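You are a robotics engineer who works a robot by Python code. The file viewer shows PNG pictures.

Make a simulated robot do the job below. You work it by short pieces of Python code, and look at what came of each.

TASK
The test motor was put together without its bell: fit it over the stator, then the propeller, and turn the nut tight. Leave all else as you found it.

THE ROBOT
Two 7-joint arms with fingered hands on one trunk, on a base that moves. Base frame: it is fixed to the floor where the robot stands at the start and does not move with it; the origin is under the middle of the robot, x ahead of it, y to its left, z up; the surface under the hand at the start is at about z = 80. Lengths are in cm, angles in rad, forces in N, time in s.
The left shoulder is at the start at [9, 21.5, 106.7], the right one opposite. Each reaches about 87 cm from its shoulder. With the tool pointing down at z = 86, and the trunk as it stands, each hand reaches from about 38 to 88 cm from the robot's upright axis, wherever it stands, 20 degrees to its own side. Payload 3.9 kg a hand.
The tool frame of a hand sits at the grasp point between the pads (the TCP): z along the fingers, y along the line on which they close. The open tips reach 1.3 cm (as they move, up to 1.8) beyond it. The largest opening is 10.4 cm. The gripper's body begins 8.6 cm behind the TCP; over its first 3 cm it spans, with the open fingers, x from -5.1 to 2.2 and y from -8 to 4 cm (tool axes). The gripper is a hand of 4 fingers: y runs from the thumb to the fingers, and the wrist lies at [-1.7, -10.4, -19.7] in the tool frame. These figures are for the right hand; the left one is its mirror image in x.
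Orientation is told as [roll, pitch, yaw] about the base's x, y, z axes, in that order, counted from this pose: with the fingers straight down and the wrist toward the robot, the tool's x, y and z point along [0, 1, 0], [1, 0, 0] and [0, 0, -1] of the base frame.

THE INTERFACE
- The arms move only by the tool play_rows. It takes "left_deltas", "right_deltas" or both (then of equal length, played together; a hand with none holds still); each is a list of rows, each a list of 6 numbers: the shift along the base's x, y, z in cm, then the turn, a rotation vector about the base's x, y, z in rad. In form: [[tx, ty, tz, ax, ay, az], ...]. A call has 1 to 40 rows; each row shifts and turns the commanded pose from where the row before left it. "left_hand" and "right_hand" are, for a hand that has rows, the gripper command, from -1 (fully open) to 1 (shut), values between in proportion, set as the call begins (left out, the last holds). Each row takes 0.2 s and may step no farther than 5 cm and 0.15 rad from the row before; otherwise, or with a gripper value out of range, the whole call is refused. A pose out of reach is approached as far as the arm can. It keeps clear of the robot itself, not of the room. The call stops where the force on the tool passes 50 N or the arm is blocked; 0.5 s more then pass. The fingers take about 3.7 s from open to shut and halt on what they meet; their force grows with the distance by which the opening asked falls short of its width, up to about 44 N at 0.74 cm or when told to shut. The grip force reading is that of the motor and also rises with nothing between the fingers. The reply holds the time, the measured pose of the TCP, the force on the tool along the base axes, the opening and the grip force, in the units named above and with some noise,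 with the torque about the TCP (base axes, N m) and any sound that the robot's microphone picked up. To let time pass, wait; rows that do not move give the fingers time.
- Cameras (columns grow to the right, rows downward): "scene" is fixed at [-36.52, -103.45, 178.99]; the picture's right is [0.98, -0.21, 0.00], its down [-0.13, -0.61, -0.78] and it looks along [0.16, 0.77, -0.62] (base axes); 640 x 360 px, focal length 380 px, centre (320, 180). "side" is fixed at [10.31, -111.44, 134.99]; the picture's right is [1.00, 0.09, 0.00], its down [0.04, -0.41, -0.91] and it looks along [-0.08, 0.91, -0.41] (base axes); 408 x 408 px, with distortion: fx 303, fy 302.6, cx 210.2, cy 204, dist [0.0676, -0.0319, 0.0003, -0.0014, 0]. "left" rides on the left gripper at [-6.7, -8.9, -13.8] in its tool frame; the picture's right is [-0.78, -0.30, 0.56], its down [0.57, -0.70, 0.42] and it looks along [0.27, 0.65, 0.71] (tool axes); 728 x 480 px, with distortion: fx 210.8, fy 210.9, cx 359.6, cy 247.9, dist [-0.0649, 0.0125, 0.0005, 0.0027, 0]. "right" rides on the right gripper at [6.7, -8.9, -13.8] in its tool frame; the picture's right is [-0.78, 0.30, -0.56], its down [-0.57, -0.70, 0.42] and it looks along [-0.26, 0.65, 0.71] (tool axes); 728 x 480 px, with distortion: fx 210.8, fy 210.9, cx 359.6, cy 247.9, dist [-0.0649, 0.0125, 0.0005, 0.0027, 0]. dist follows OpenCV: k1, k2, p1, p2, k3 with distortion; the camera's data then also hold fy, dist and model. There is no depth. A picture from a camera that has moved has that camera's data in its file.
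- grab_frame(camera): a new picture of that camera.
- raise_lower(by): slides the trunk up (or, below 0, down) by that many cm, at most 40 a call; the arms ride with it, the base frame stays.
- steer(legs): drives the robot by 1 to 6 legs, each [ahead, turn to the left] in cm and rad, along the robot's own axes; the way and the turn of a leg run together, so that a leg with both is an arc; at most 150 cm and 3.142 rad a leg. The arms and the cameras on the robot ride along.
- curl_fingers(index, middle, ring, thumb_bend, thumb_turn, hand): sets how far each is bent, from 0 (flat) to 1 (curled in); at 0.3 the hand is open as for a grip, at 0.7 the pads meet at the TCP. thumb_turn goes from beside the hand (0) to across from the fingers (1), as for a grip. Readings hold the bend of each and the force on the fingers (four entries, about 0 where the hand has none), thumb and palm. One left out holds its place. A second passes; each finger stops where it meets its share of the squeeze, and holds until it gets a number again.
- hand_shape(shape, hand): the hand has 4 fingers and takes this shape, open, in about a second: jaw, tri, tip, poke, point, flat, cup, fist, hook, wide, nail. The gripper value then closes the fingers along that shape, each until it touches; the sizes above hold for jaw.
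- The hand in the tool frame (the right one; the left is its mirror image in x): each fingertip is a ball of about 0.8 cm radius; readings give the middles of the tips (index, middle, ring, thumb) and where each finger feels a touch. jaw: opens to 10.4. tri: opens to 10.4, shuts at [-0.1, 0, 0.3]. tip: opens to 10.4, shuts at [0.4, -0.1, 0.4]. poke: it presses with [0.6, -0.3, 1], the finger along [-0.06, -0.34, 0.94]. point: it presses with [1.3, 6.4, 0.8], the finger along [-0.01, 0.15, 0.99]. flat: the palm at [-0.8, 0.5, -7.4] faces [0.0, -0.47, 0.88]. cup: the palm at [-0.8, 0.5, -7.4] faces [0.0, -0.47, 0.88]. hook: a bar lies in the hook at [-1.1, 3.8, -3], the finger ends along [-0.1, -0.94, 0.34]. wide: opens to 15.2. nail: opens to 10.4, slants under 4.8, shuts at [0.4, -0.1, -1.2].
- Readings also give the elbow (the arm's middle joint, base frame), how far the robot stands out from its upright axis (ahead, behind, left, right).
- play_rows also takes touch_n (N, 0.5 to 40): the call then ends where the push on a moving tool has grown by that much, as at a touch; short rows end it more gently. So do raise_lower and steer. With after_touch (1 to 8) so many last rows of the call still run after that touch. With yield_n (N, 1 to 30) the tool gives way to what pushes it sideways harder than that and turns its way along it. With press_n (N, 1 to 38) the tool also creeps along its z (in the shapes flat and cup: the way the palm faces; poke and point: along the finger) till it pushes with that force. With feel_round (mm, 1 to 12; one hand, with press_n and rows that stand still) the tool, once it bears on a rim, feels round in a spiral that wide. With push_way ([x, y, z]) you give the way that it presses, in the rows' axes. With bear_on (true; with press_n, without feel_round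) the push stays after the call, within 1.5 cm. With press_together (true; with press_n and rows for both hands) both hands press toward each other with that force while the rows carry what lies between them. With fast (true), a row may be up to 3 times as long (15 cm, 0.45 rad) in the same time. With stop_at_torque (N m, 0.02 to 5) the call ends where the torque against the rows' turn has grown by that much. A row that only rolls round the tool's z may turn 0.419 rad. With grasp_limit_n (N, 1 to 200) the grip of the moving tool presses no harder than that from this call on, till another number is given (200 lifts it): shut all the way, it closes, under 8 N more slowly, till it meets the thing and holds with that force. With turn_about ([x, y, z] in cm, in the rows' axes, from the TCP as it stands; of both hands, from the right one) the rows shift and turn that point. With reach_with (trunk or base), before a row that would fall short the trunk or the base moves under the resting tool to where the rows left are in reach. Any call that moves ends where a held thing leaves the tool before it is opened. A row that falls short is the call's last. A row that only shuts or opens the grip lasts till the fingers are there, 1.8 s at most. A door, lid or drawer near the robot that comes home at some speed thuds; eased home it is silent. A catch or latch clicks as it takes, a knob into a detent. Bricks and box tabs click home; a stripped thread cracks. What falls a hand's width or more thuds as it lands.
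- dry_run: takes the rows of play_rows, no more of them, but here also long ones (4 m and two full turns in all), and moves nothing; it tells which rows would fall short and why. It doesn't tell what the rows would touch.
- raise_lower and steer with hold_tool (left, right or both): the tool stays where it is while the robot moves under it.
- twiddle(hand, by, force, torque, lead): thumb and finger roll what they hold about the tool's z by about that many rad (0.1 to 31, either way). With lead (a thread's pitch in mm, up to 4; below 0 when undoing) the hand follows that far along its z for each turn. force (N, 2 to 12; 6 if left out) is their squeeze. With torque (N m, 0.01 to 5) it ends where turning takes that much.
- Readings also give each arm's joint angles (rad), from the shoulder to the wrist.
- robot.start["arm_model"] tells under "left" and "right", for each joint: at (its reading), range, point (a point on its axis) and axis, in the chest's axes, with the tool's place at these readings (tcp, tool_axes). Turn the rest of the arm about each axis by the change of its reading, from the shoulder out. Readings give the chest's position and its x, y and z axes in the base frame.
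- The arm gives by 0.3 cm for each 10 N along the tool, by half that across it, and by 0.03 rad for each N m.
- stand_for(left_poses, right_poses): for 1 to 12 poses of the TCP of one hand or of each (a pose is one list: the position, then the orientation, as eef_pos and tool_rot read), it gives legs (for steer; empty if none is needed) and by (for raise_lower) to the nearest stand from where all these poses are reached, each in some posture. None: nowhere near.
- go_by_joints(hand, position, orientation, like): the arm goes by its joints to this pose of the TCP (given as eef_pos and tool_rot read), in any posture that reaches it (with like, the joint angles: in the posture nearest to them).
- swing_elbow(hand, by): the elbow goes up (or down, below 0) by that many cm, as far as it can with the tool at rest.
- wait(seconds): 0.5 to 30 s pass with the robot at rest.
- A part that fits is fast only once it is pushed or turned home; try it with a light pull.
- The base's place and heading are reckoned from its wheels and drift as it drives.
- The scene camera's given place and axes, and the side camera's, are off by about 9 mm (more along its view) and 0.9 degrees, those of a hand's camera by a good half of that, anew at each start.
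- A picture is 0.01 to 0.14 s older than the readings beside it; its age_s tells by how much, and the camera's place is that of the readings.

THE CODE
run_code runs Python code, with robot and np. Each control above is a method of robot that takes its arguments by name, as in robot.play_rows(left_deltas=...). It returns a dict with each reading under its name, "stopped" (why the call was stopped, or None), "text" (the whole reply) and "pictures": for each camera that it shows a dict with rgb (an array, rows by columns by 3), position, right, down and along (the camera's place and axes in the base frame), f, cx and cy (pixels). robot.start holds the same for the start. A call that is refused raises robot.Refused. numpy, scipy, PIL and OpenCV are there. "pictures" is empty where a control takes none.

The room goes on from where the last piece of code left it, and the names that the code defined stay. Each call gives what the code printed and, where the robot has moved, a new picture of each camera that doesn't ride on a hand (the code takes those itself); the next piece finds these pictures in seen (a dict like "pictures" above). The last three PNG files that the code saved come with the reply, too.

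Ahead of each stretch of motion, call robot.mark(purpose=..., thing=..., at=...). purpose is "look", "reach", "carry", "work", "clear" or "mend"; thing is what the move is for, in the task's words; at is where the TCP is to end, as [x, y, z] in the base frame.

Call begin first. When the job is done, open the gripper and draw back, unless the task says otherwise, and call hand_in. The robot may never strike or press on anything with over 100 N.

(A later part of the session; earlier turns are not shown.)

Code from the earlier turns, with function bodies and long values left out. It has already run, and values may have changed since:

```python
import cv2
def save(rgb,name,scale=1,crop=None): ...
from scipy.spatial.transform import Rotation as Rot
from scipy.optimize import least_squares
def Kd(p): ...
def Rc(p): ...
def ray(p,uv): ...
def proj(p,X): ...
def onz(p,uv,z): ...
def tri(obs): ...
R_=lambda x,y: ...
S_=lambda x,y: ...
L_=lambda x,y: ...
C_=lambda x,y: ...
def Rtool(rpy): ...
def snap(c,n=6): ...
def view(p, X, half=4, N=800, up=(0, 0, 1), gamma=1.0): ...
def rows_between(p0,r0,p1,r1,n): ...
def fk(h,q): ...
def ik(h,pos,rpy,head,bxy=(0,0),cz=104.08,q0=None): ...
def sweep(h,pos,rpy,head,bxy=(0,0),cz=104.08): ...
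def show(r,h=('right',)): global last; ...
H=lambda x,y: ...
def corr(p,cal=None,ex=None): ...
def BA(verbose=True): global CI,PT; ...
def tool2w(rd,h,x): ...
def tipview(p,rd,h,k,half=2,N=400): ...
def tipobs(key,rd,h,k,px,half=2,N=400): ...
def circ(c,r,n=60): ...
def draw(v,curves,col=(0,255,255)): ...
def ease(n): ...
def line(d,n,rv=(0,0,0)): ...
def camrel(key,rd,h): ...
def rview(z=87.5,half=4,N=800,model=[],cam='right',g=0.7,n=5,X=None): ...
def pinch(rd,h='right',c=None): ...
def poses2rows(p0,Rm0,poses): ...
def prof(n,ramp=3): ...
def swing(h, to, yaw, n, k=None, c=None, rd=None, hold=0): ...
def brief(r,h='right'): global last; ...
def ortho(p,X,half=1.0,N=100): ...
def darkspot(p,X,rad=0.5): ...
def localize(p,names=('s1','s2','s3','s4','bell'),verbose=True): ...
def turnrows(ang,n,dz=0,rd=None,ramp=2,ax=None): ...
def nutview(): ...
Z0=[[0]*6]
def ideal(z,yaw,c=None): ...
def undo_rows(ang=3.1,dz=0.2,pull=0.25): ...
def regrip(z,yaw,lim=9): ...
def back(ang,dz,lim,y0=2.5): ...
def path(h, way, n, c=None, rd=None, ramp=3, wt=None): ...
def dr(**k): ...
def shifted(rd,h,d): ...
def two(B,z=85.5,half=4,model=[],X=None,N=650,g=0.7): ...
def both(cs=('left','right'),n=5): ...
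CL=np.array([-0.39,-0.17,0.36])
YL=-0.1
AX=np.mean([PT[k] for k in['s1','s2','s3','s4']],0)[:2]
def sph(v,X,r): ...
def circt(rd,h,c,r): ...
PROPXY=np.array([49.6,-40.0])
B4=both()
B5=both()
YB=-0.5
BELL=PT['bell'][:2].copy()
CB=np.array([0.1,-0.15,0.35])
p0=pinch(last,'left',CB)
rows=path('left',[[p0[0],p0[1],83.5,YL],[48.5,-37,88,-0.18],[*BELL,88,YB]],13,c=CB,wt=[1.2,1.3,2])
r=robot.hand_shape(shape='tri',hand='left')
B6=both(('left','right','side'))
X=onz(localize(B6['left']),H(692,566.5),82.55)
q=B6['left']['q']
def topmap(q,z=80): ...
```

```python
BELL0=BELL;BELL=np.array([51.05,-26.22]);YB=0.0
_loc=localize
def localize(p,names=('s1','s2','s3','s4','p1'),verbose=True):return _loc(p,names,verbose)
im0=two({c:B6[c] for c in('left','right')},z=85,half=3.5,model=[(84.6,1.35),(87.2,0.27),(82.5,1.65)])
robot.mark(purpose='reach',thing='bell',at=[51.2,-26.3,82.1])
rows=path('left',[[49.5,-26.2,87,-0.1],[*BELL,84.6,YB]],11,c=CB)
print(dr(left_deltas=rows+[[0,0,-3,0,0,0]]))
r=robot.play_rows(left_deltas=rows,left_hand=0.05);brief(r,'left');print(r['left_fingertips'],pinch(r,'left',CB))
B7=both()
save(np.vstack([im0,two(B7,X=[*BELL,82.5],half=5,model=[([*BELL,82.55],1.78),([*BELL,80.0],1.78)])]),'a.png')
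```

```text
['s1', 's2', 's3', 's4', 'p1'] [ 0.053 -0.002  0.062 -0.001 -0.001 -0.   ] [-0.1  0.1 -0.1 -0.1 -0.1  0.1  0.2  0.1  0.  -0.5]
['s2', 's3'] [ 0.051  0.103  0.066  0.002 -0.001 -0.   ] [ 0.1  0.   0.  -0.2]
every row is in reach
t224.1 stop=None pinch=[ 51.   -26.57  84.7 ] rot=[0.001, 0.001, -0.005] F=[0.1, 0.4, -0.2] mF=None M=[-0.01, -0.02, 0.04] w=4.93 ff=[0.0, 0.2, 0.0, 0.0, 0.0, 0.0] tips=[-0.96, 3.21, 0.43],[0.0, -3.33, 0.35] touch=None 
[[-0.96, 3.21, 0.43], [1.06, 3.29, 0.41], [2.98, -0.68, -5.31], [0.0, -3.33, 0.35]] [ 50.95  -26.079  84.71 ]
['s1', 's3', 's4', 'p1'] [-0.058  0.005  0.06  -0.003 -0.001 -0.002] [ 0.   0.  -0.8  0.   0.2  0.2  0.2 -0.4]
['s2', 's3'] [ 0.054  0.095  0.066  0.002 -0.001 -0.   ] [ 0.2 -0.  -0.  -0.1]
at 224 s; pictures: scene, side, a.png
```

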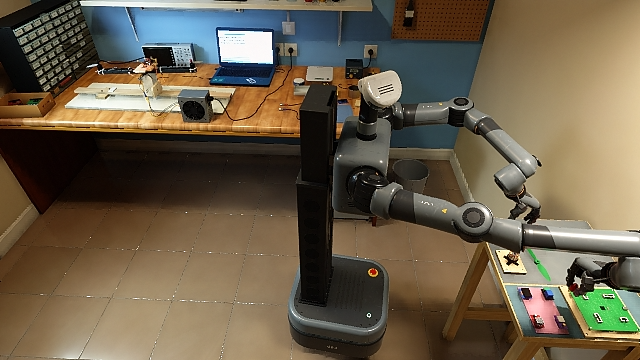

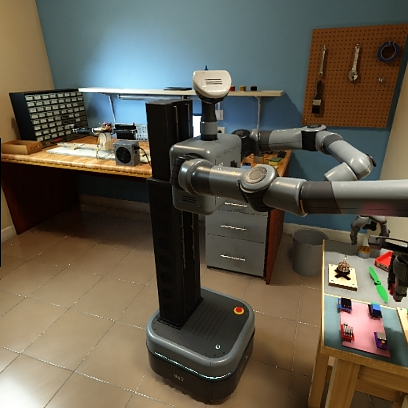

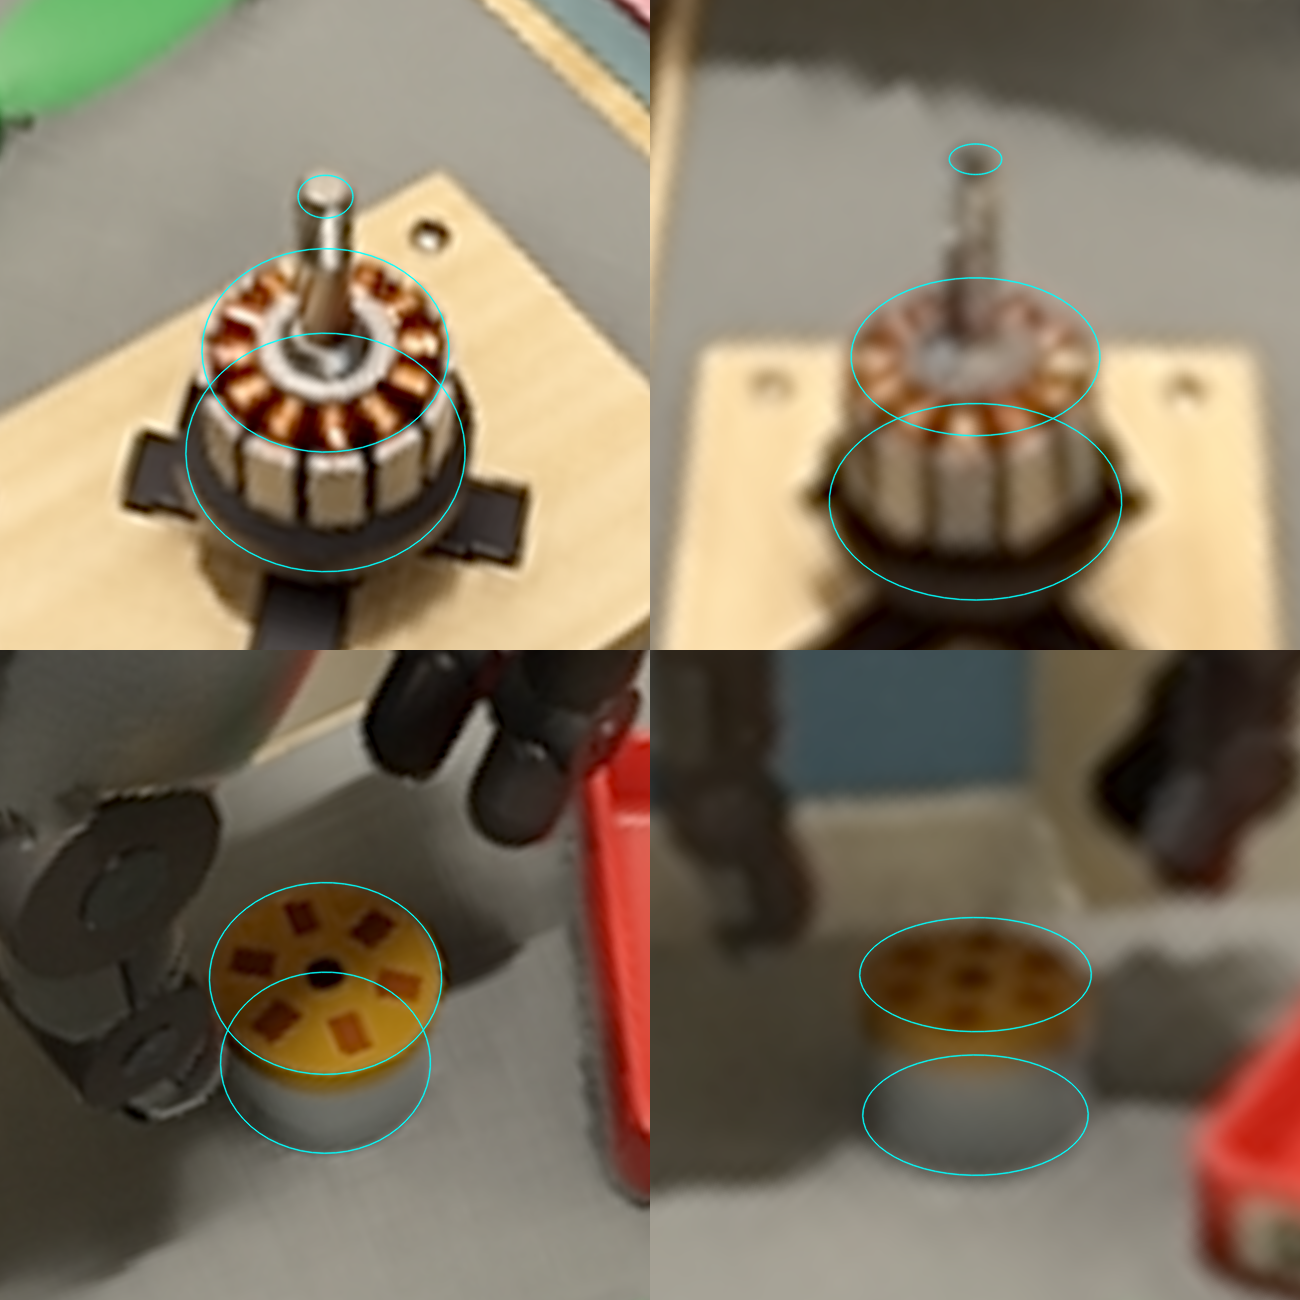

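```python
r=robot.play_rows(left_deltas=line([0.03,-0.1,-3.05],6),touch_n=3.5);brief(r,'left')
if not r['stopped']:
    r=robot.play_rows(left_deltas=Z0*6,left_hand=1,grasp_limit_n=12);brief(r,'left');print(r['left_fingertips'],pinch(r,'left',CB))
B8=both()
save(two(B8,X=[*BELL,82],half=4.5,model=[([*BELL,82.55],1.78),([*BELL,80.0],1.78)]),'a.png')
```

```text
t225.8 stop=None pinch=[ 51.06 -26.83  81.8 ] rot=[0.001, 0.001, -0.005] F=[0.2, 0.4, -0.1] mF=None M=[0.01, 0.02, -0.02] w=4.93 ff=[0.0, 0.1, 0.0, 0.0, 0.0, 0.1] tips=[-0.96, 3.21, 0.43],[0.0, -3.33, 0.35] touch=None 
t228.1 stop=None pinch=[ 51.14 -26.6   81.83] rot=[0.001, -0.001, -0.005] F=[-0.4, -0.6, 0.0] mF=[-0.03, -0.07, 0.13] M=[0.0, -0.02, 0.02] w=2.58 ff=[6.3, 5.8, 0.0, 0.0, 11.3, 0.1] tips=[-0.92, 1.97, 0.33],[0.01, -2.36, 0.25] touch=[[-0.57, 1.55, 0.4], [1.06, 1.59, 0.41], None, [0.17, -1.81, 0.34]] touchmid=[ 51.11 -26.41  81.82] 
[[-0.92, 1.97, 0.33], [1.11, 2.06, 0.43], [2.97, -0.52, -6.39], [0.01, -2.36, 0.25]] [ 51.091 -26.109  81.84 ]
['s1', 's4', 'p1'] [-0.058 -0.071  0.031 -0.004 -0.    -0.   ] [-0.1 -0.1  0.3  0.3 -0.  -0.1]
['s2', 's3'] [ 0.064  0.095  0.063  0.002 -0.001 -0.   ] [ 0.2 -0.  -0.  -0.1]
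at 228 s; pictures: scene, side, a.png
```

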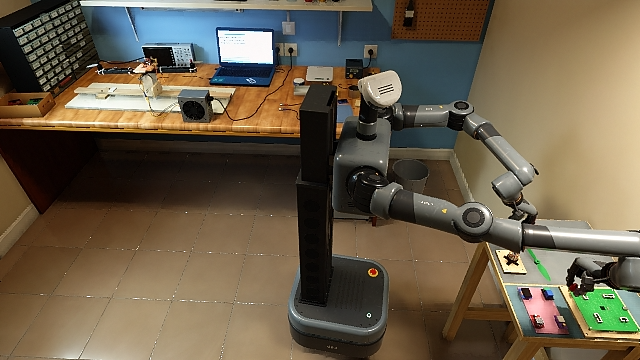

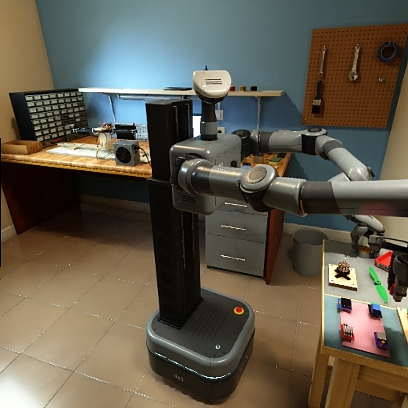

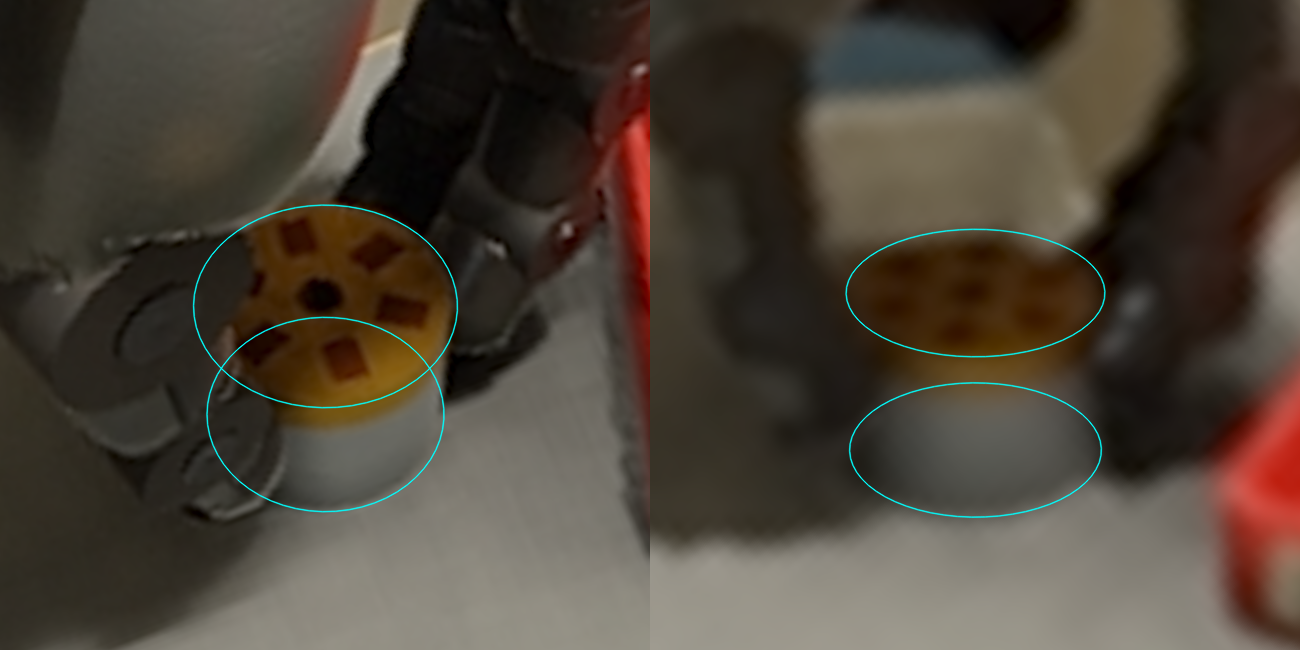

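```python
robot.mark(purpose='carry',thing='bell',at=[40.9,-38.5,84.8])
YB=-0.4;CB=np.array([0.08,-0.17,0.35]);p0=pinch(last,'left',CB)
rows=path('left',[[p0[0]-0.2,p0[1]-0.1,85,-0.02],[47.5,-30.5,90.5,-0.2],[41.4,-37.7,90.7,YB],[*AX,89.6,YB],[*AX,88.2,YB]],19,c=CB,wt=[1.5,2,2.6,1.2,1.3])
print(dr(left_deltas=rows+[[0,0,-4,0,0,0]]))
r=robot.play_rows(left_deltas=rows);brief(r,'left');print(pinch(r,'left',CB))
B9=both()
zt=pinch(r,'left',CB)[2]+0.73
save(two(B9,z=87,half=4,model=[(zt,1.78),(zt-2.55,1.78),(zt,0.27),(82.5,1.65)]),'a.png')
```

```text
every row is in reach
t232.1 stop=None pinch=[ 40.59 -39.03  88.09] rot=[-0.003, 0.006, -0.397] F=[1.1, 0.7, -1.6] mF=None M=[-0.01, -0.04, 0.01] w=2.62 ff=[6.2, 6.0, 0.0, 0.1, 11.7, 0.0] tips=[-0.91, 1.96, 0.33],[0.01, -2.36, 0.25] touch=[[-0.6, 1.53, 0.37], [1.0, 1.49, 0.37], None, [0.1, -1.87, 0.34]] touchmid=[ 40.58 -38.87  88.1 ] 
[ 40.712 -38.571  88.101]
['s1', 's2', 's3', 'p1'] [ 0.009  0.034 -0.011  0.    -0.    -0.   ] [-0.1 -0.4  0.   0.1  0.1  0.3 -0.  -0.1]
['s1', 's2', 's3', 's4'] [ 0.062  0.041  0.089  0.003 -0.001 -0.001] [ 0.4 -0.1  0.1 -0.1 -0.5  0.3  0.1 -0. ]
at 232 s; pictures: scene, side, a.png
```

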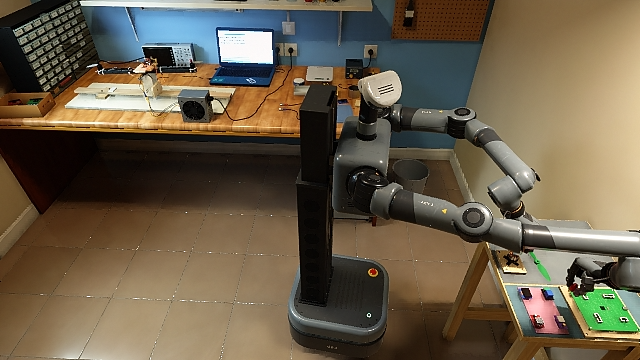

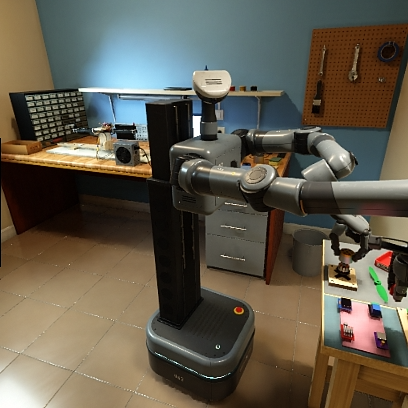

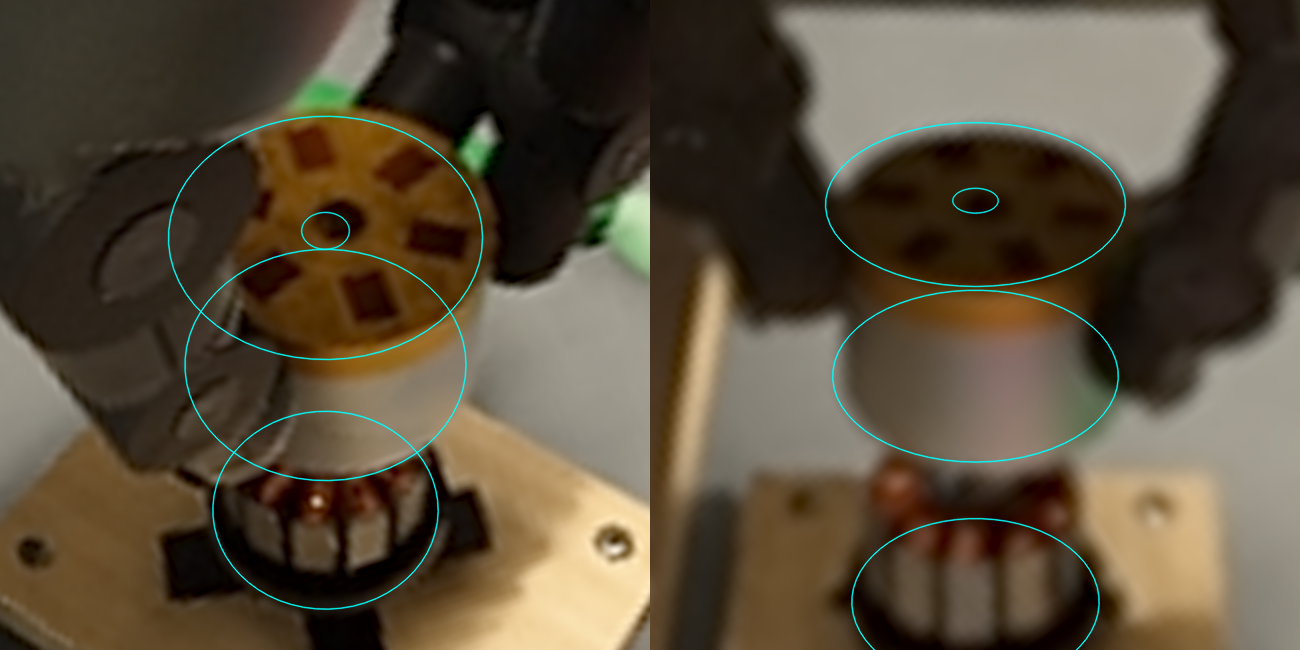

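```python
vl,vr=B9['left']['v'],B9['right']['v']
hole,res=tri([(vl,(340,220)),(vr,(330,202))]);print(hole,res,AX)
ML=[(311,147),(405,169),(437,238),(370,297),(268,282)];MR=[(235,192),(305,155),(402,165),(432,214),(369,254),(270,245)]
def marks(x):
    R=Rot.from_rotvec([x[3],x[4],0]).as_matrix();t=x[5]+np.arange(6)*np.pi/3
    return x[:3]+np.c_[x[6]*np.cos(t),x[6]*np.sin(t),0*t]@R.T
def f(x):
    M=marks(x);res=[proj(vl,x[:3])[0]-(340,220),(proj(vr,x[:3])[0]-(330,202))/2]
    for v,L,w in((vl,ML,1),(vr,MR,0.5)):
        u=proj(v,M)
        for m in L:d=u-m;res.append(w*d[np.argmin((d**2).sum(1))])
    return np.concatenate(res)
s=min((least_squares(f,np.r_[hole,0,0,a,1.15]) for a in(0,0.35,0.7)),key=lambda s:s.cost);print(s.x,np.abs(s.fun).max())
BH=s.x[:3];CBH=Rtool(last['left_tool_rot']).T@(BH-last['left_eef_pos']);print(CBH)
```

```text
[ 40.85 -38.52  88.94] [array([-0.1,  4.3]), array([ 2.6, -3.1])] [ 40.801 -38.359]
[ 40.92  -38.483  88.889  -0.01    0.006   0.636   1.151] 3.6660052290384897
[ 0.239 -0.017 -0.439]
at 232 s; pictures: none, as the robot has not moved
```

```python
r=robot.play_rows(left_deltas=line([-0.02,0.17,-0.8],4),touch_n=3.5);brief(r,'left');print(pinch(r,'left',CB))
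B10=both()
zt=pinch(r,'left',CB)[2]+0.8
save(two(B10,z=87,half=3,model=[(zt,1.76),(zt-2.55,1.76),(zt,0.27),(82.5,1.65)]),'a.png')
```

```text
t233.3 stop=None pinch=[ 40.64 -38.77  87.19] rot=[-0.003, 0.006, -0.397] F=[0.3, -0.6, -0.7] mF=None M=[0.02, 0.01, 0.01] w=2.62 ff=[6.2, 6.0, 0.0, 0.0, 11.8, 0.0] tips=[-0.91, 1.96, 0.33],[0.01, -2.36, 0.25] touch=[[-0.62, 1.47, 0.44], [0.93, 1.57, 0.45], None, [0.02, -1.78, 0.29]] touchmid=[ 40.63 -38.67  87.19] 
[ 40.762 -38.311  87.201]
['s1', 's2', 's3', 'p1'] [-0.009 -0.018  0.059 -0.    -0.    -0.   ] [-0.2 -0.   0.1 -0.   0.1  0.1 -0.  -0.1]
['s1', 's2', 's3', 's4'] [ 0.076  0.081  0.078  0.002 -0.001 -0.001] [ 0.3 -0.   0.1 -0.  -0.3 -0.1  0.   0. ]
at 233 s; pictures: scene, side, a.png
```

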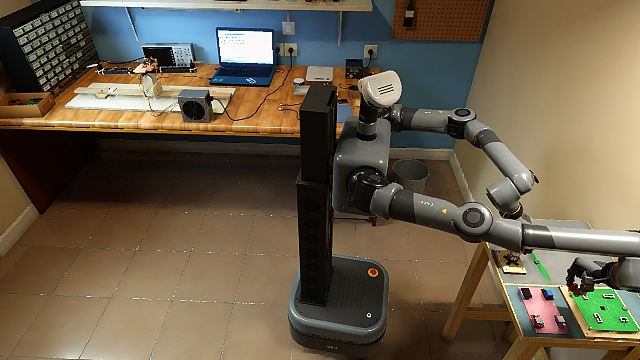

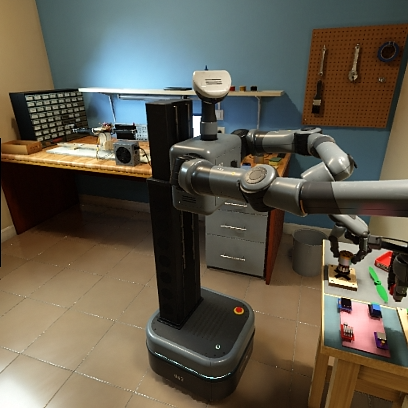

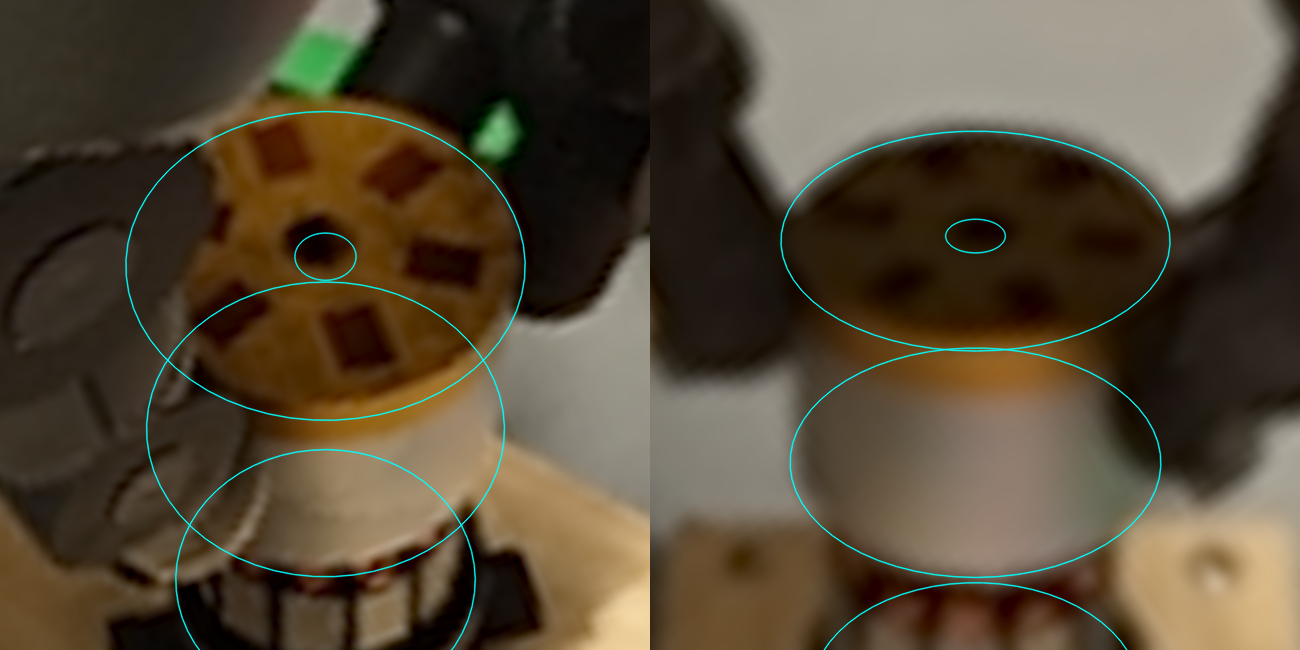

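```python
rows=[[-0.08,-0.09,-0.05,0,0,0]]+[[0,0,-0.15,0,0,0]]*6+[[0,0,-0.25,0,0,0]]*9
r=robot.play_rows(left_deltas=rows,touch_n=5);brief(r,'left');print(pinch(r,'left',CB))
B11=both()
zt=pinch(r,'left',CB)[2]+0.8
save(two(B11,z=86,half=3.5,model=[(zt,1.76),(zt-2.55,1.76),(zt,0.27),(82.5,1.65)]),'a.png')
```

```text
t236.0 stop=stopped in row 11 (left hand): the force on the tool changed by as much as was asked; the commanded pose now lies on the row's line, as far along as the tool got pinch=[ 40.42 -39.03  86.12] rot=[-0.003, 0.006, -0.397] F=[0.1, -0.6, 1.7] mF=None M=[0.0, 0.02, 0.02] w=2.72 ff=[6.6, 5.9, 0.0, 0.1, 12.3, 0.0] tips=[-0.82, 1.9, 0.41],[0.03, -2.46, 0.28] touch=[[-0.61, 1.42, 0.36], [0.99, 1.46, 0.39], None, [0.26, -1.93, 0.3]] touchmid=[ 40.36 -38.77  86.15] {'stopped in row 11 (left hand)': "the force on the tool changed by as much as was asked; the commanded pose now lies on the row's line, as far along as the tool got"}
[ 40.542 -38.571  86.131]
['s1', 's2', 's3', 'p1'] [ 0.011 -0.005  0.031 -0.    -0.001 -0.001] [-0.1 -0.2  0.   0.1  0.   0.2 -0.  -0.3]
['s1', 's2', 's3'] [ 0.011  0.035  0.075  0.001 -0.     0.   ] [-0.3 -0.6  0.7 -0.1 -0.   1.3]
at 236 s; pictures: scene, side, a.png
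```

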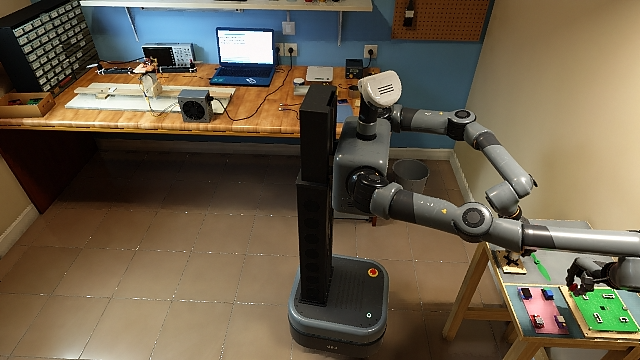

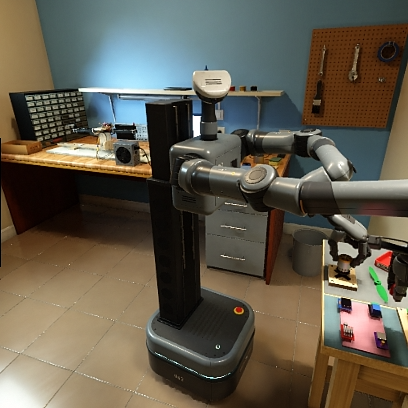

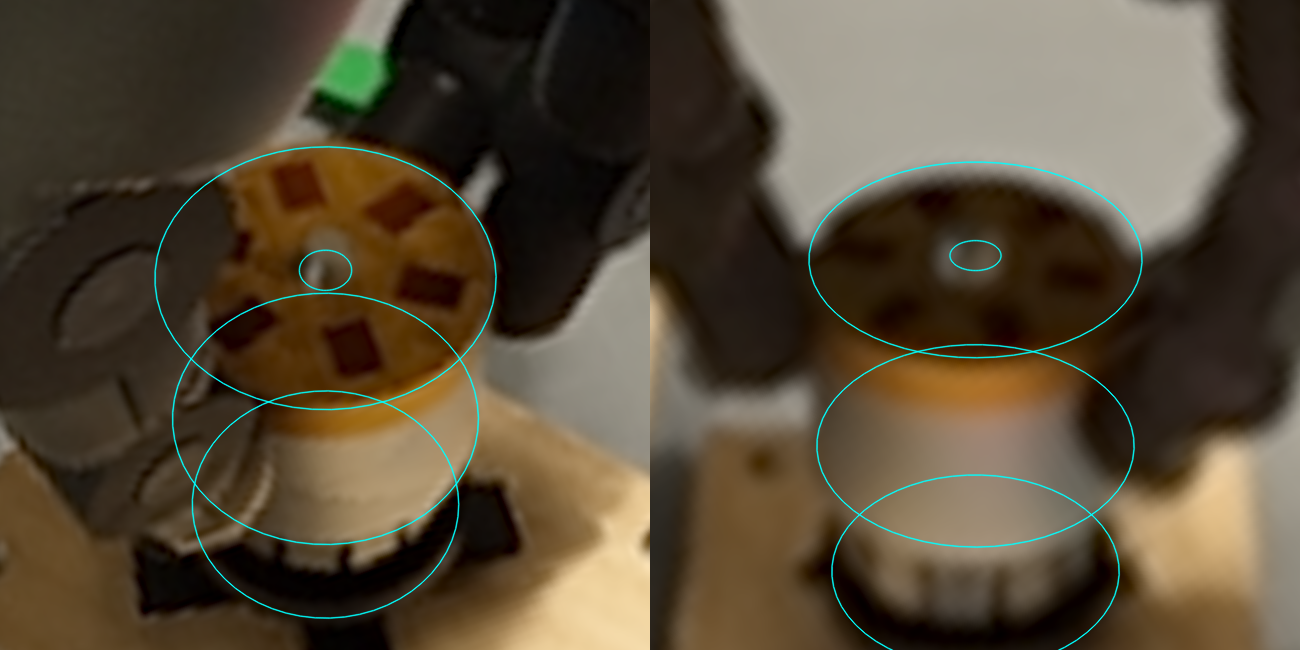

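```python
rows=[[0.06,0.06,0.08,0,0,0],[0.06,0.05,0,0,0,0]]+[[0,0,-0.15,0,0,0]]*3+[[0,0,-0.25,0,0,0]]*8
r=robot.play_rows(left_deltas=rows,touch_n=6);brief(r,'left');print(pinch(r,'left',CB))
B11=both()
zt=pinch(r,'left',CB)[2]+0.8
save(two(B11,z=85,half=3.5,model=[(zt,1.76),(zt-2.55,1.76),(zt,0.27)]),'a.png')
```

```text
t237.8 stop=stopped in row 6 (left hand): the force on the tool changed by as much as was asked; the commanded pose now lies on the row's line, as far along as the tool got pinch=[ 40.63 -38.78  85.99] rot=[-0.003, 0.006, -0.397] F=[-0.7, -2.3, 2.4] mF=None M=[0.0, 0.02, 0.0] w=2.59 ff=[6.7, 5.4, 0.0, 0.1, 11.3, 0.0] tips=[-0.82, 1.9, 0.41],[0.04, -2.39, 0.27] touch=[[-0.69, 1.46, 0.44], [0.97, 1.43, 0.33], None, [0.09, -1.78, 0.29]] touchmid=[ 40.61 -38.67  85.99] {'stopped in row 6 (left hand)': "the force on the tool changed by as much as was asked; the commanded pose now lies on the row's line, as far along as the tool got"}
[ 40.752 -38.321  86.001]
['s1', 's2', 's3', 'p1'] [-0.011 -0.125  0.028 -0.001 -0.    -0.002] [-0.1 -0.3  0.1  0.1  0.   0.2  0.  -0.3]
['s2', 's3'] [ 0.059  0.093  0.074  0.002 -0.001 -0.   ] [ 0.2 -0.1 -0.  -0. ]
at 238 s; pictures: scene, side, a.png
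```

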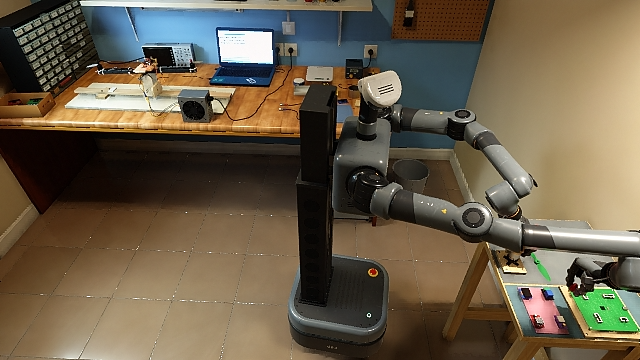

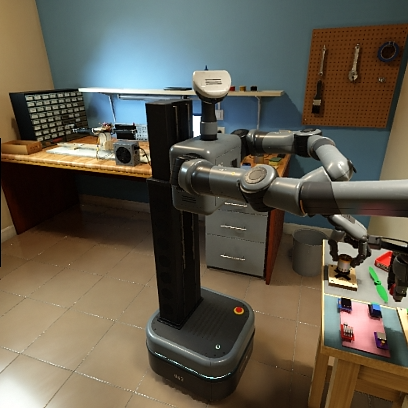

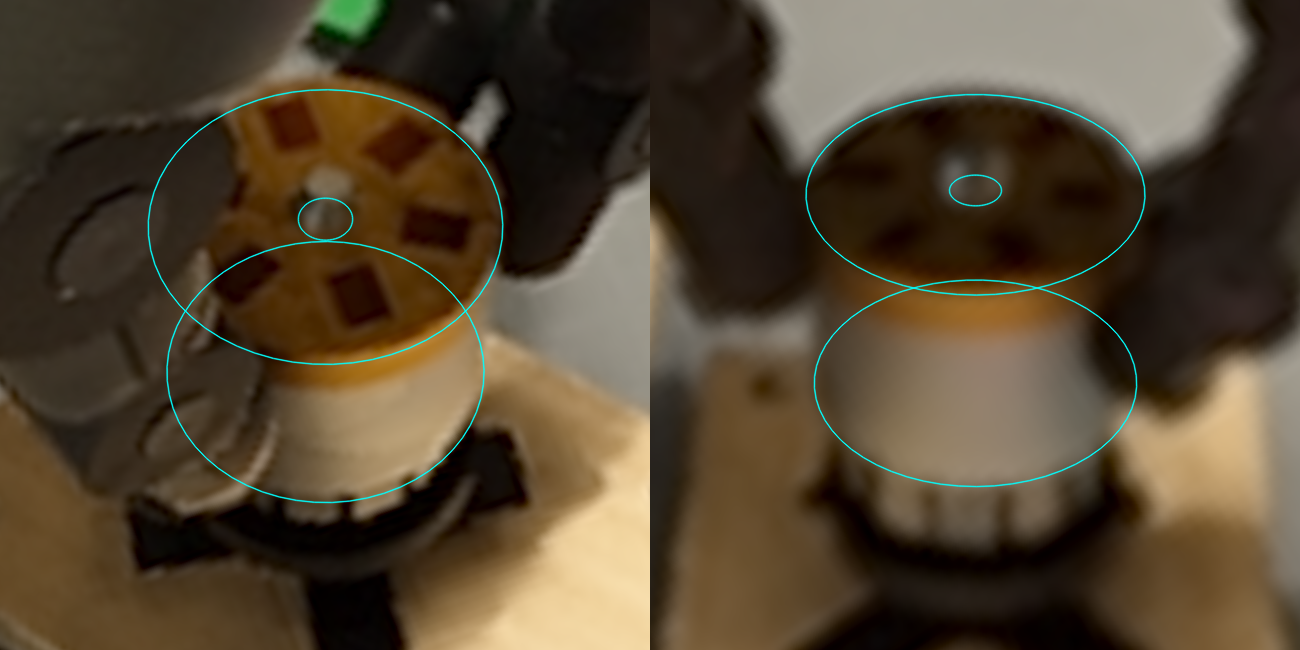

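```python
robot.mark(purpose='work',thing='bell',at=[40.85,-38.55,84.7])
r=robot.play_rows(left_deltas=Z0*5,press_n=9,feel_round=2);brief(r,'left');print(pinch(r,'left',CB))
B11=both()
zt=pinch(r,'left',CB)[2]+0.8
save(two(B11,z=85,half=3.5,model=[(zt,1.76),(zt-2.55,1.76),(zt,0.27)]),'a.png')
```

```text
t243.8 stop=stopped in row 5 (left hand): it sank and bears again, or is held from two sides; the commanded pose is now the measured one pinch=[ 40.51 -39.09  84.51] rot=[-0.002, 0.004, -0.399] F=[-2.0, 0.9, 1.9] mF=[-1.11, -0.65, 5.15] M=[-0.01, 0.0, 0.02] w=2.53 ff=[6.0, 5.7, 0.0, 0.0, 12.3, 0.1] tips=[-0.79, 1.84, 0.4],[-0.13, -2.42, 0.31] touch=[[-0.48, 1.38, 0.36], [1.02, 1.47, 0.28], None, [0.11, -1.8, 0.36]] touchmid=[ 40.49 -38.86  84.51] {'the left tool went since the first touch': [-0.01, -0.21, -1.52], 'stopped in row 5 (left hand)': 'it sank and bears again, or is held from two sides; the commanded pose is now the measured one'}
[ 40.633 -38.63   84.521]
['s1', 's2', 's3', 'p1'] [ 0.007  0.123  0.127  0.001 -0.     0.   ] [-0.1  0.1 -0.2  0.1  0.8 -0.3 -0.1 -0. ]
['s2'] [ 0.038  0.065  0.062  0.001 -0.    -0.   ] [ 0.1 -0.1]
at 244 s; pictures: scene, side, a.png
```

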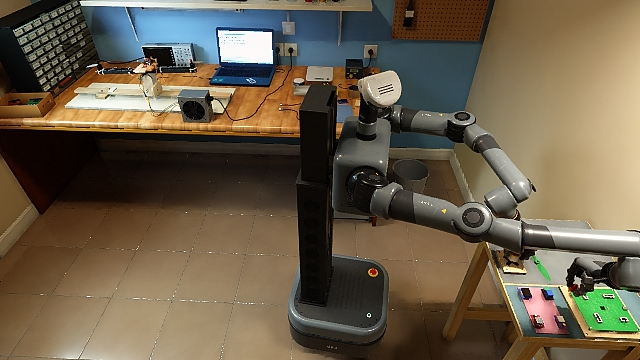

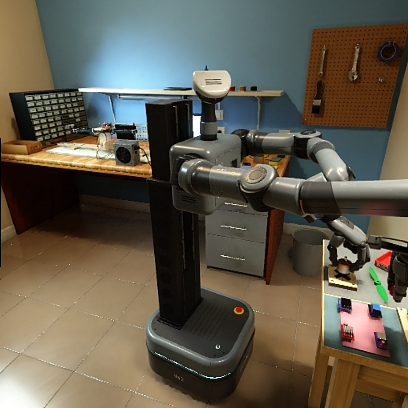

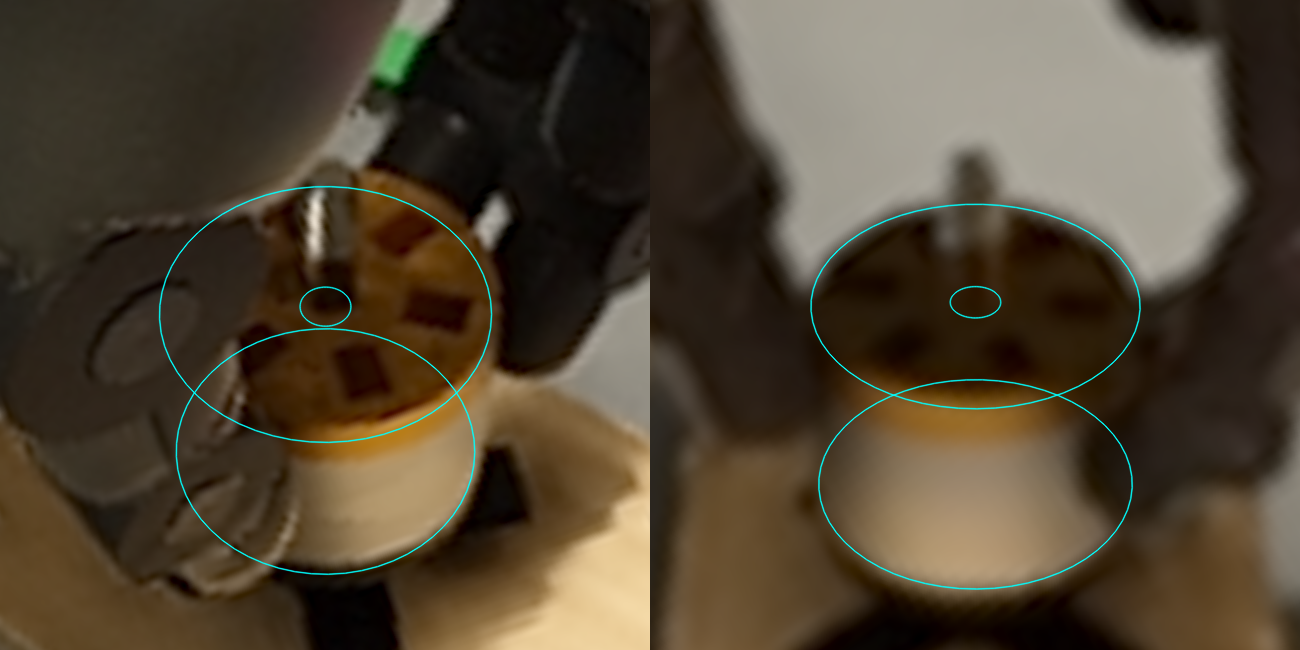

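```python
r=robot.play_rows(left_deltas=[[0.02,0.02,0.1,0,0,0]]*3+Z0*3);brief(r,'left');print(pinch(r,'left',CB))
B12=both()
save(two(B12,z=85,half=3.5,model=[(zt,1.76),(zt-2.55,1.76),(zt,0.27)]),'a.png')
```

```text
t245.2 stop=None pinch=[ 40.59 -39.2   84.69] rot=[-0.003, 0.006, -0.396] F=[-2.6, 1.4, -0.7] mF=[-2.85, 0.55, -0.7] M=[0.0, 0.03, 0.0] w=2.5 ff=[5.5, 5.2, 0.0, 0.1, 12.6, 0.1] tips=[-0.79, 1.84, 0.4],[-0.07, -2.43, 0.3] touch=[[-0.57, 1.41, 0.41], [0.95, 1.54, 0.29], None, [0.12, -1.78, 0.27]] touchmid=[ 40.58 -39.02  84.71] 
[ 40.712 -38.741  84.701]
['s1', 's2', 's3', 'p1'] [ 0.094 -0.013  0.094 -0.    -0.001 -0.001] [-0.2 -0.2  0.   0.   0.1  0.2 -0.  -0.2]
['s2'] [ 0.029  0.075  0.069  0.001 -0.    -0.   ] [ 0.1 -0.1]
at 245 s; pictures: scene, side, a.png
```

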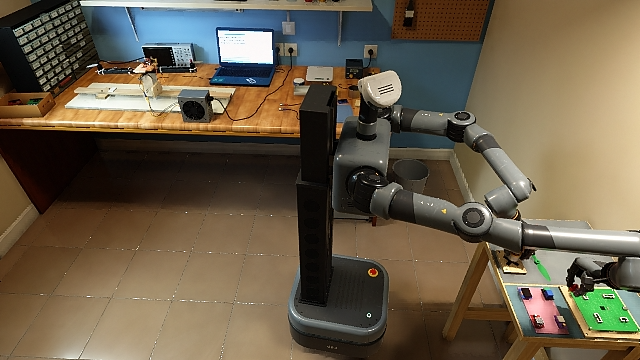

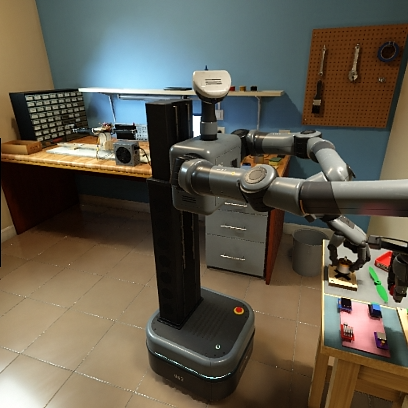

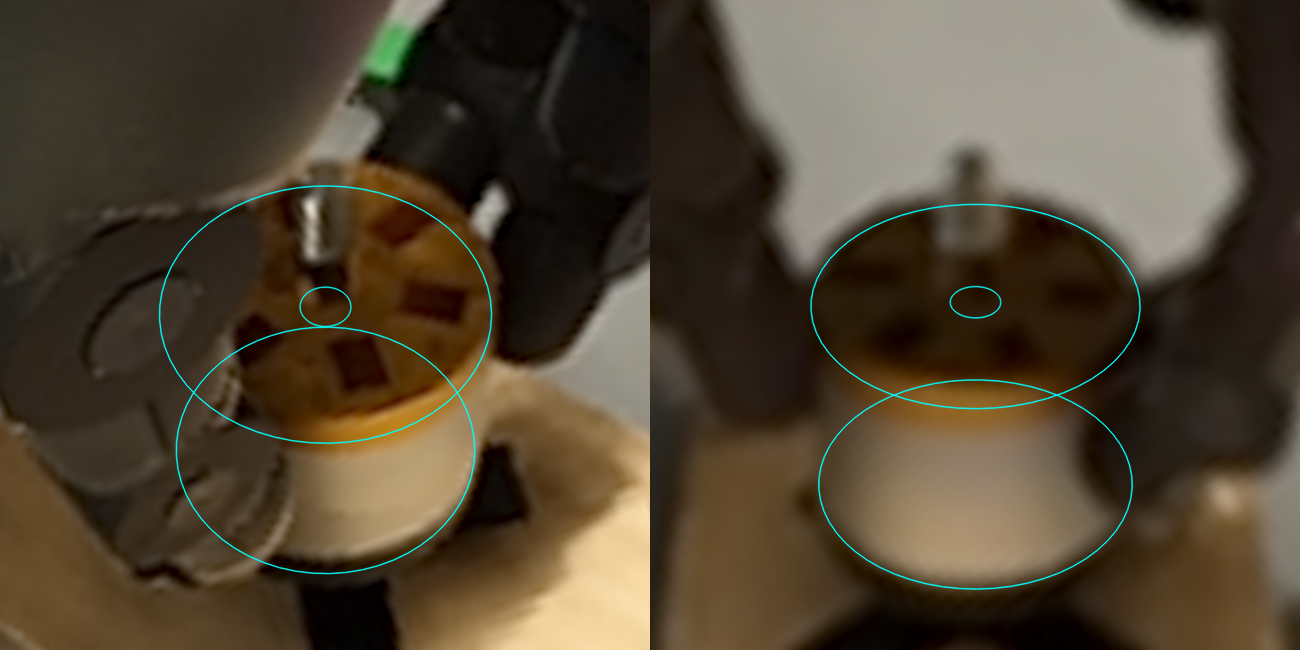

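```python
r=robot.play_rows(left_deltas=[[-0.05,0.05,-0.12,0,0,0]]*2+Z0*9,press_n=15,left_hand=1,grasp_limit_n=20);brief(r,'left');print(pinch(r,'left',CB))
B13=both()
save(two(B13,z=85,half=3.5,model=[(zt,1.76),(zt-2.55,1.76),(zt,0.27)]),'a.png')
save(np.hstack([view(B['right']['q'],[*AX,83.5],3,500,gamma=0.55)['rgb'] for B in(B6,B11,B13)]),'b.png')
```

```text
t247.6 stop=None pinch=[ 40.5  -39.1   84.25] rot=[-0.008, 0.001, -0.398] F=[-2.4, -3.2, 13.7] mF=[-2.42, -3.23, 14.01] M=[0.0, -0.03, -0.02] w=2.51 ff=[10.3, 11.8, 0.0, 0.1, 20.3, 0.0] tips=[-0.81, 1.72, 0.44],[-0.06, -2.36, 0.28] touch=[[-0.46, 1.34, 0.32], [0.96, 1.64, 0.32], None, [0.23, -1.74, 0.31]] touchmid=[ 40.51 -38.81  84.3 ] 
[ 40.613 -38.643  84.26 ]
['s1', 's2', 's3', 'p1'] [ 0.084 -0.053  0.14  -0.    -0.001 -0.001] [-0.1 -0.1 -0.1  0.2  0.9 -0.2 -0.1 -0.1]
['s2'] [-0.02   0.044  0.035  0.001  0.     0.   ] [ 0.  -0.1]
at 248 s; pictures: scene, side, a.png, b.png
```

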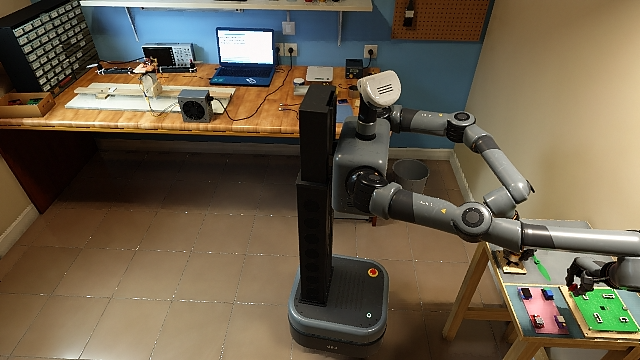

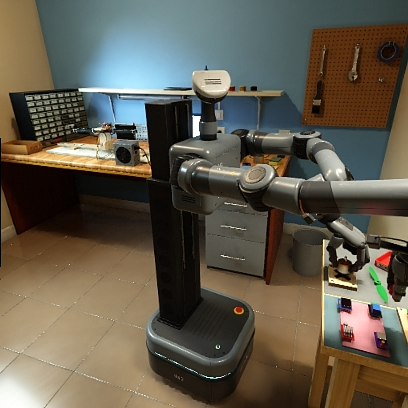

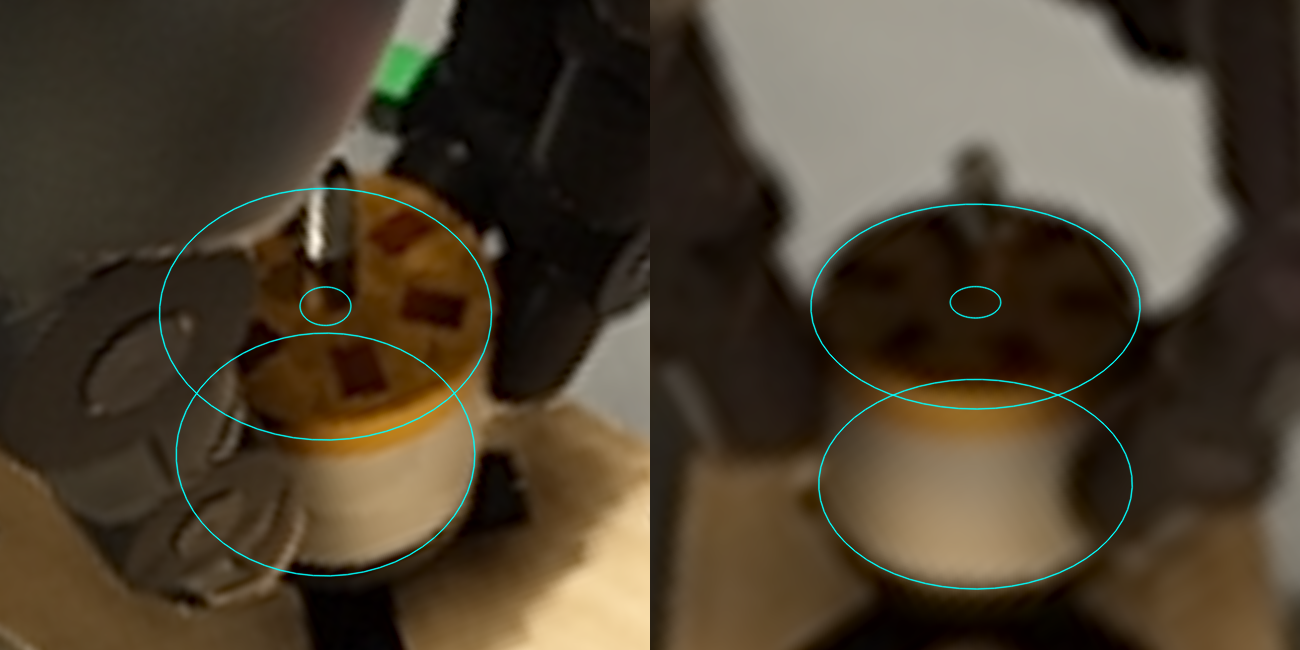

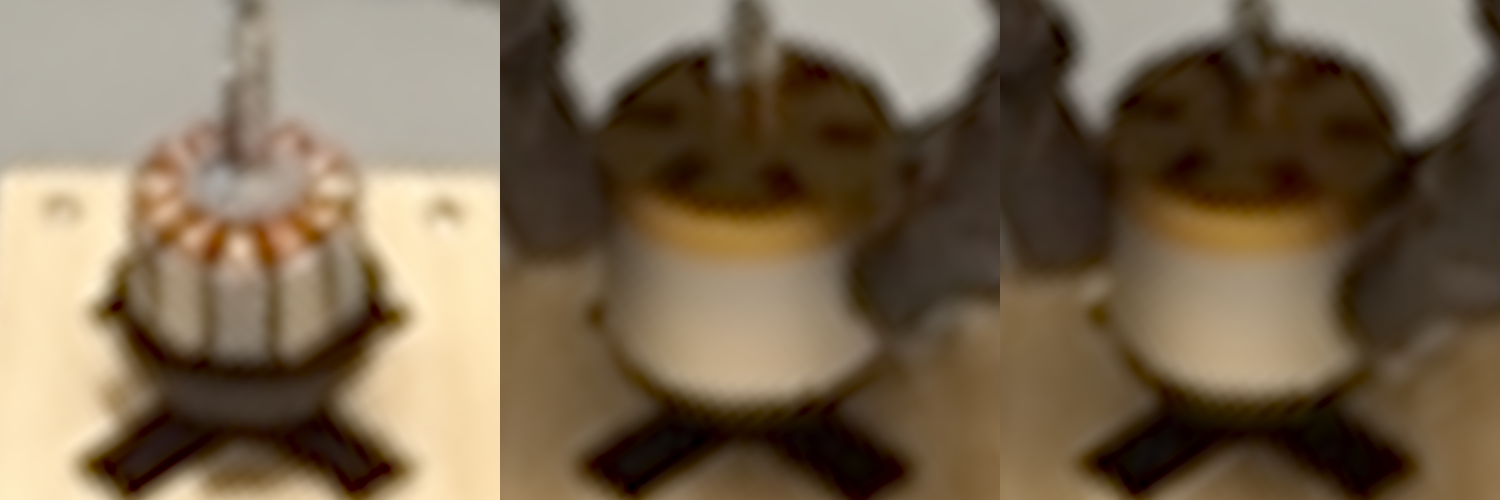

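```python
robot.mark(purpose='clear',thing='bell',at=[40.8,-38.7,88.5])
r=robot.play_rows(left_deltas=Z0,left_hand=0.1);brief(r,'left')
robot.mark(purpose='reach',thing='propeller',at=[49.75,-39.6,80.2])
p0=pinch(last,'left',CL)
rows=path('left',[[p0[0]+0.1,p0[1]+0.1,87.8,YB],[44,-39.2,89.3,-0.3],[*PROPXY,88,YL]],12,c=CL,wt=[1.5,1.2,1.5])
r=robot.play_rows(left_deltas=rows);brief(r,'left')
r=robot.hand_shape(shape='nail',hand='left');brief(r,'left')
B14=both()
im0=two(B14,z=85,half=3.5,model=[(85.4,1.76),(87.2,0.25)])
save(np.vstack([im0,two(B14,X=[*PROPXY,80.75],half=3,model=[([*PROPXY,80.75],0.75)])]),'a.png');save(B14['left']['rgb'],'l.png',2);brief(last)
```

```text
t250.0 stop=None pinch=[ 40.5  -39.24  84.22] rot=[-0.008, 0.001, -0.398] F=[0.5, 0.0, 0.0] mF=[-0.22, -0.06, 0.21] M=[-0.03, 0.0, 0.01] w=4.7 ff=[0.1, 0.1, 0.0, 0.0, 0.0, 0.0] tips=[-0.95, 3.12, 0.41],[0.0, -3.19, 0.31] touch=None 
t252.9 stop=None pinch=[ 49.76 -39.58  87.1 ] rot=[0.005, 0.003, -0.096] F=[0.3, -0.9, -0.1] mF=None M=[-0.03, 0.02, -0.03] w=4.72 ff=[0.0, 0.0, 0.0, 0.0, 0.0, 0.1] tips=[-0.95, 3.12, 0.41],[0.0, -3.19, 0.31] touch=None 
t253.8 stop=None pinch=[ 49.76 -39.58  87.07] rot=[0.005, 0.001, -0.098] F=[-0.5, -0.3, -0.2] mF=None M=[0.02, -0.03, -0.02] w=9.75 ff=[0.0, 0.0, 0.0, 0.0, 0.0, 0.1] tips=[-1.24, 5.84, 0.18],[-0.05, -6.0, 0.15] touch=None 
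['s1', 's2', 's3', 'p1'] [ 0.009  0.064  0.062  0.001 -0.    -0.   ] [-0.2  0.2  0.  -0.4 -0.   0.2  0.1 -0.1]
['s1', 's2', 's3', 's4'] [ 0.017  0.036  0.022  0.    -0.     0.   ] [-0.8  0.6  0.2 -0.  -0.  -0.   0.3 -0.4]
['s1', 's2', 's3', 'p1'] [ 0.009  0.064  0.062  0.001 -0.    -0.   ] [-0.2  0.2  0.  -0.4 -0.   0.2  0.1 -0.1]
['s1', 's2', 's3', 's4'] [ 0.017  0.036  0.022  0.    -0.     0.   ] [-0.8  0.6  0.2 -0.  -0.  -0.   0.3 -0.4]
t253.8 stop=None pinch=[ 43.91 -56.73  91.09] rot=[0.0, 0.004, 1.204] F=[-0.3, -0.7, 0.1] mF=None M=[-0.02, 0.0, 0.0] w=1.1 ff=[13.0, 0.0, 0.0, 0.0, 13.0, 0.1] tips=[0.87, 1.03, 0.37],[-0.17, -1.56, 0.25] touch=[[0.58, 0.58, 0.44], None, None, [0.13, -0.96, 0.32]] touchmid=[ 43.91 -56.83  91.07]
at 254 s; pictures: scene, side, a.png, l.png
```

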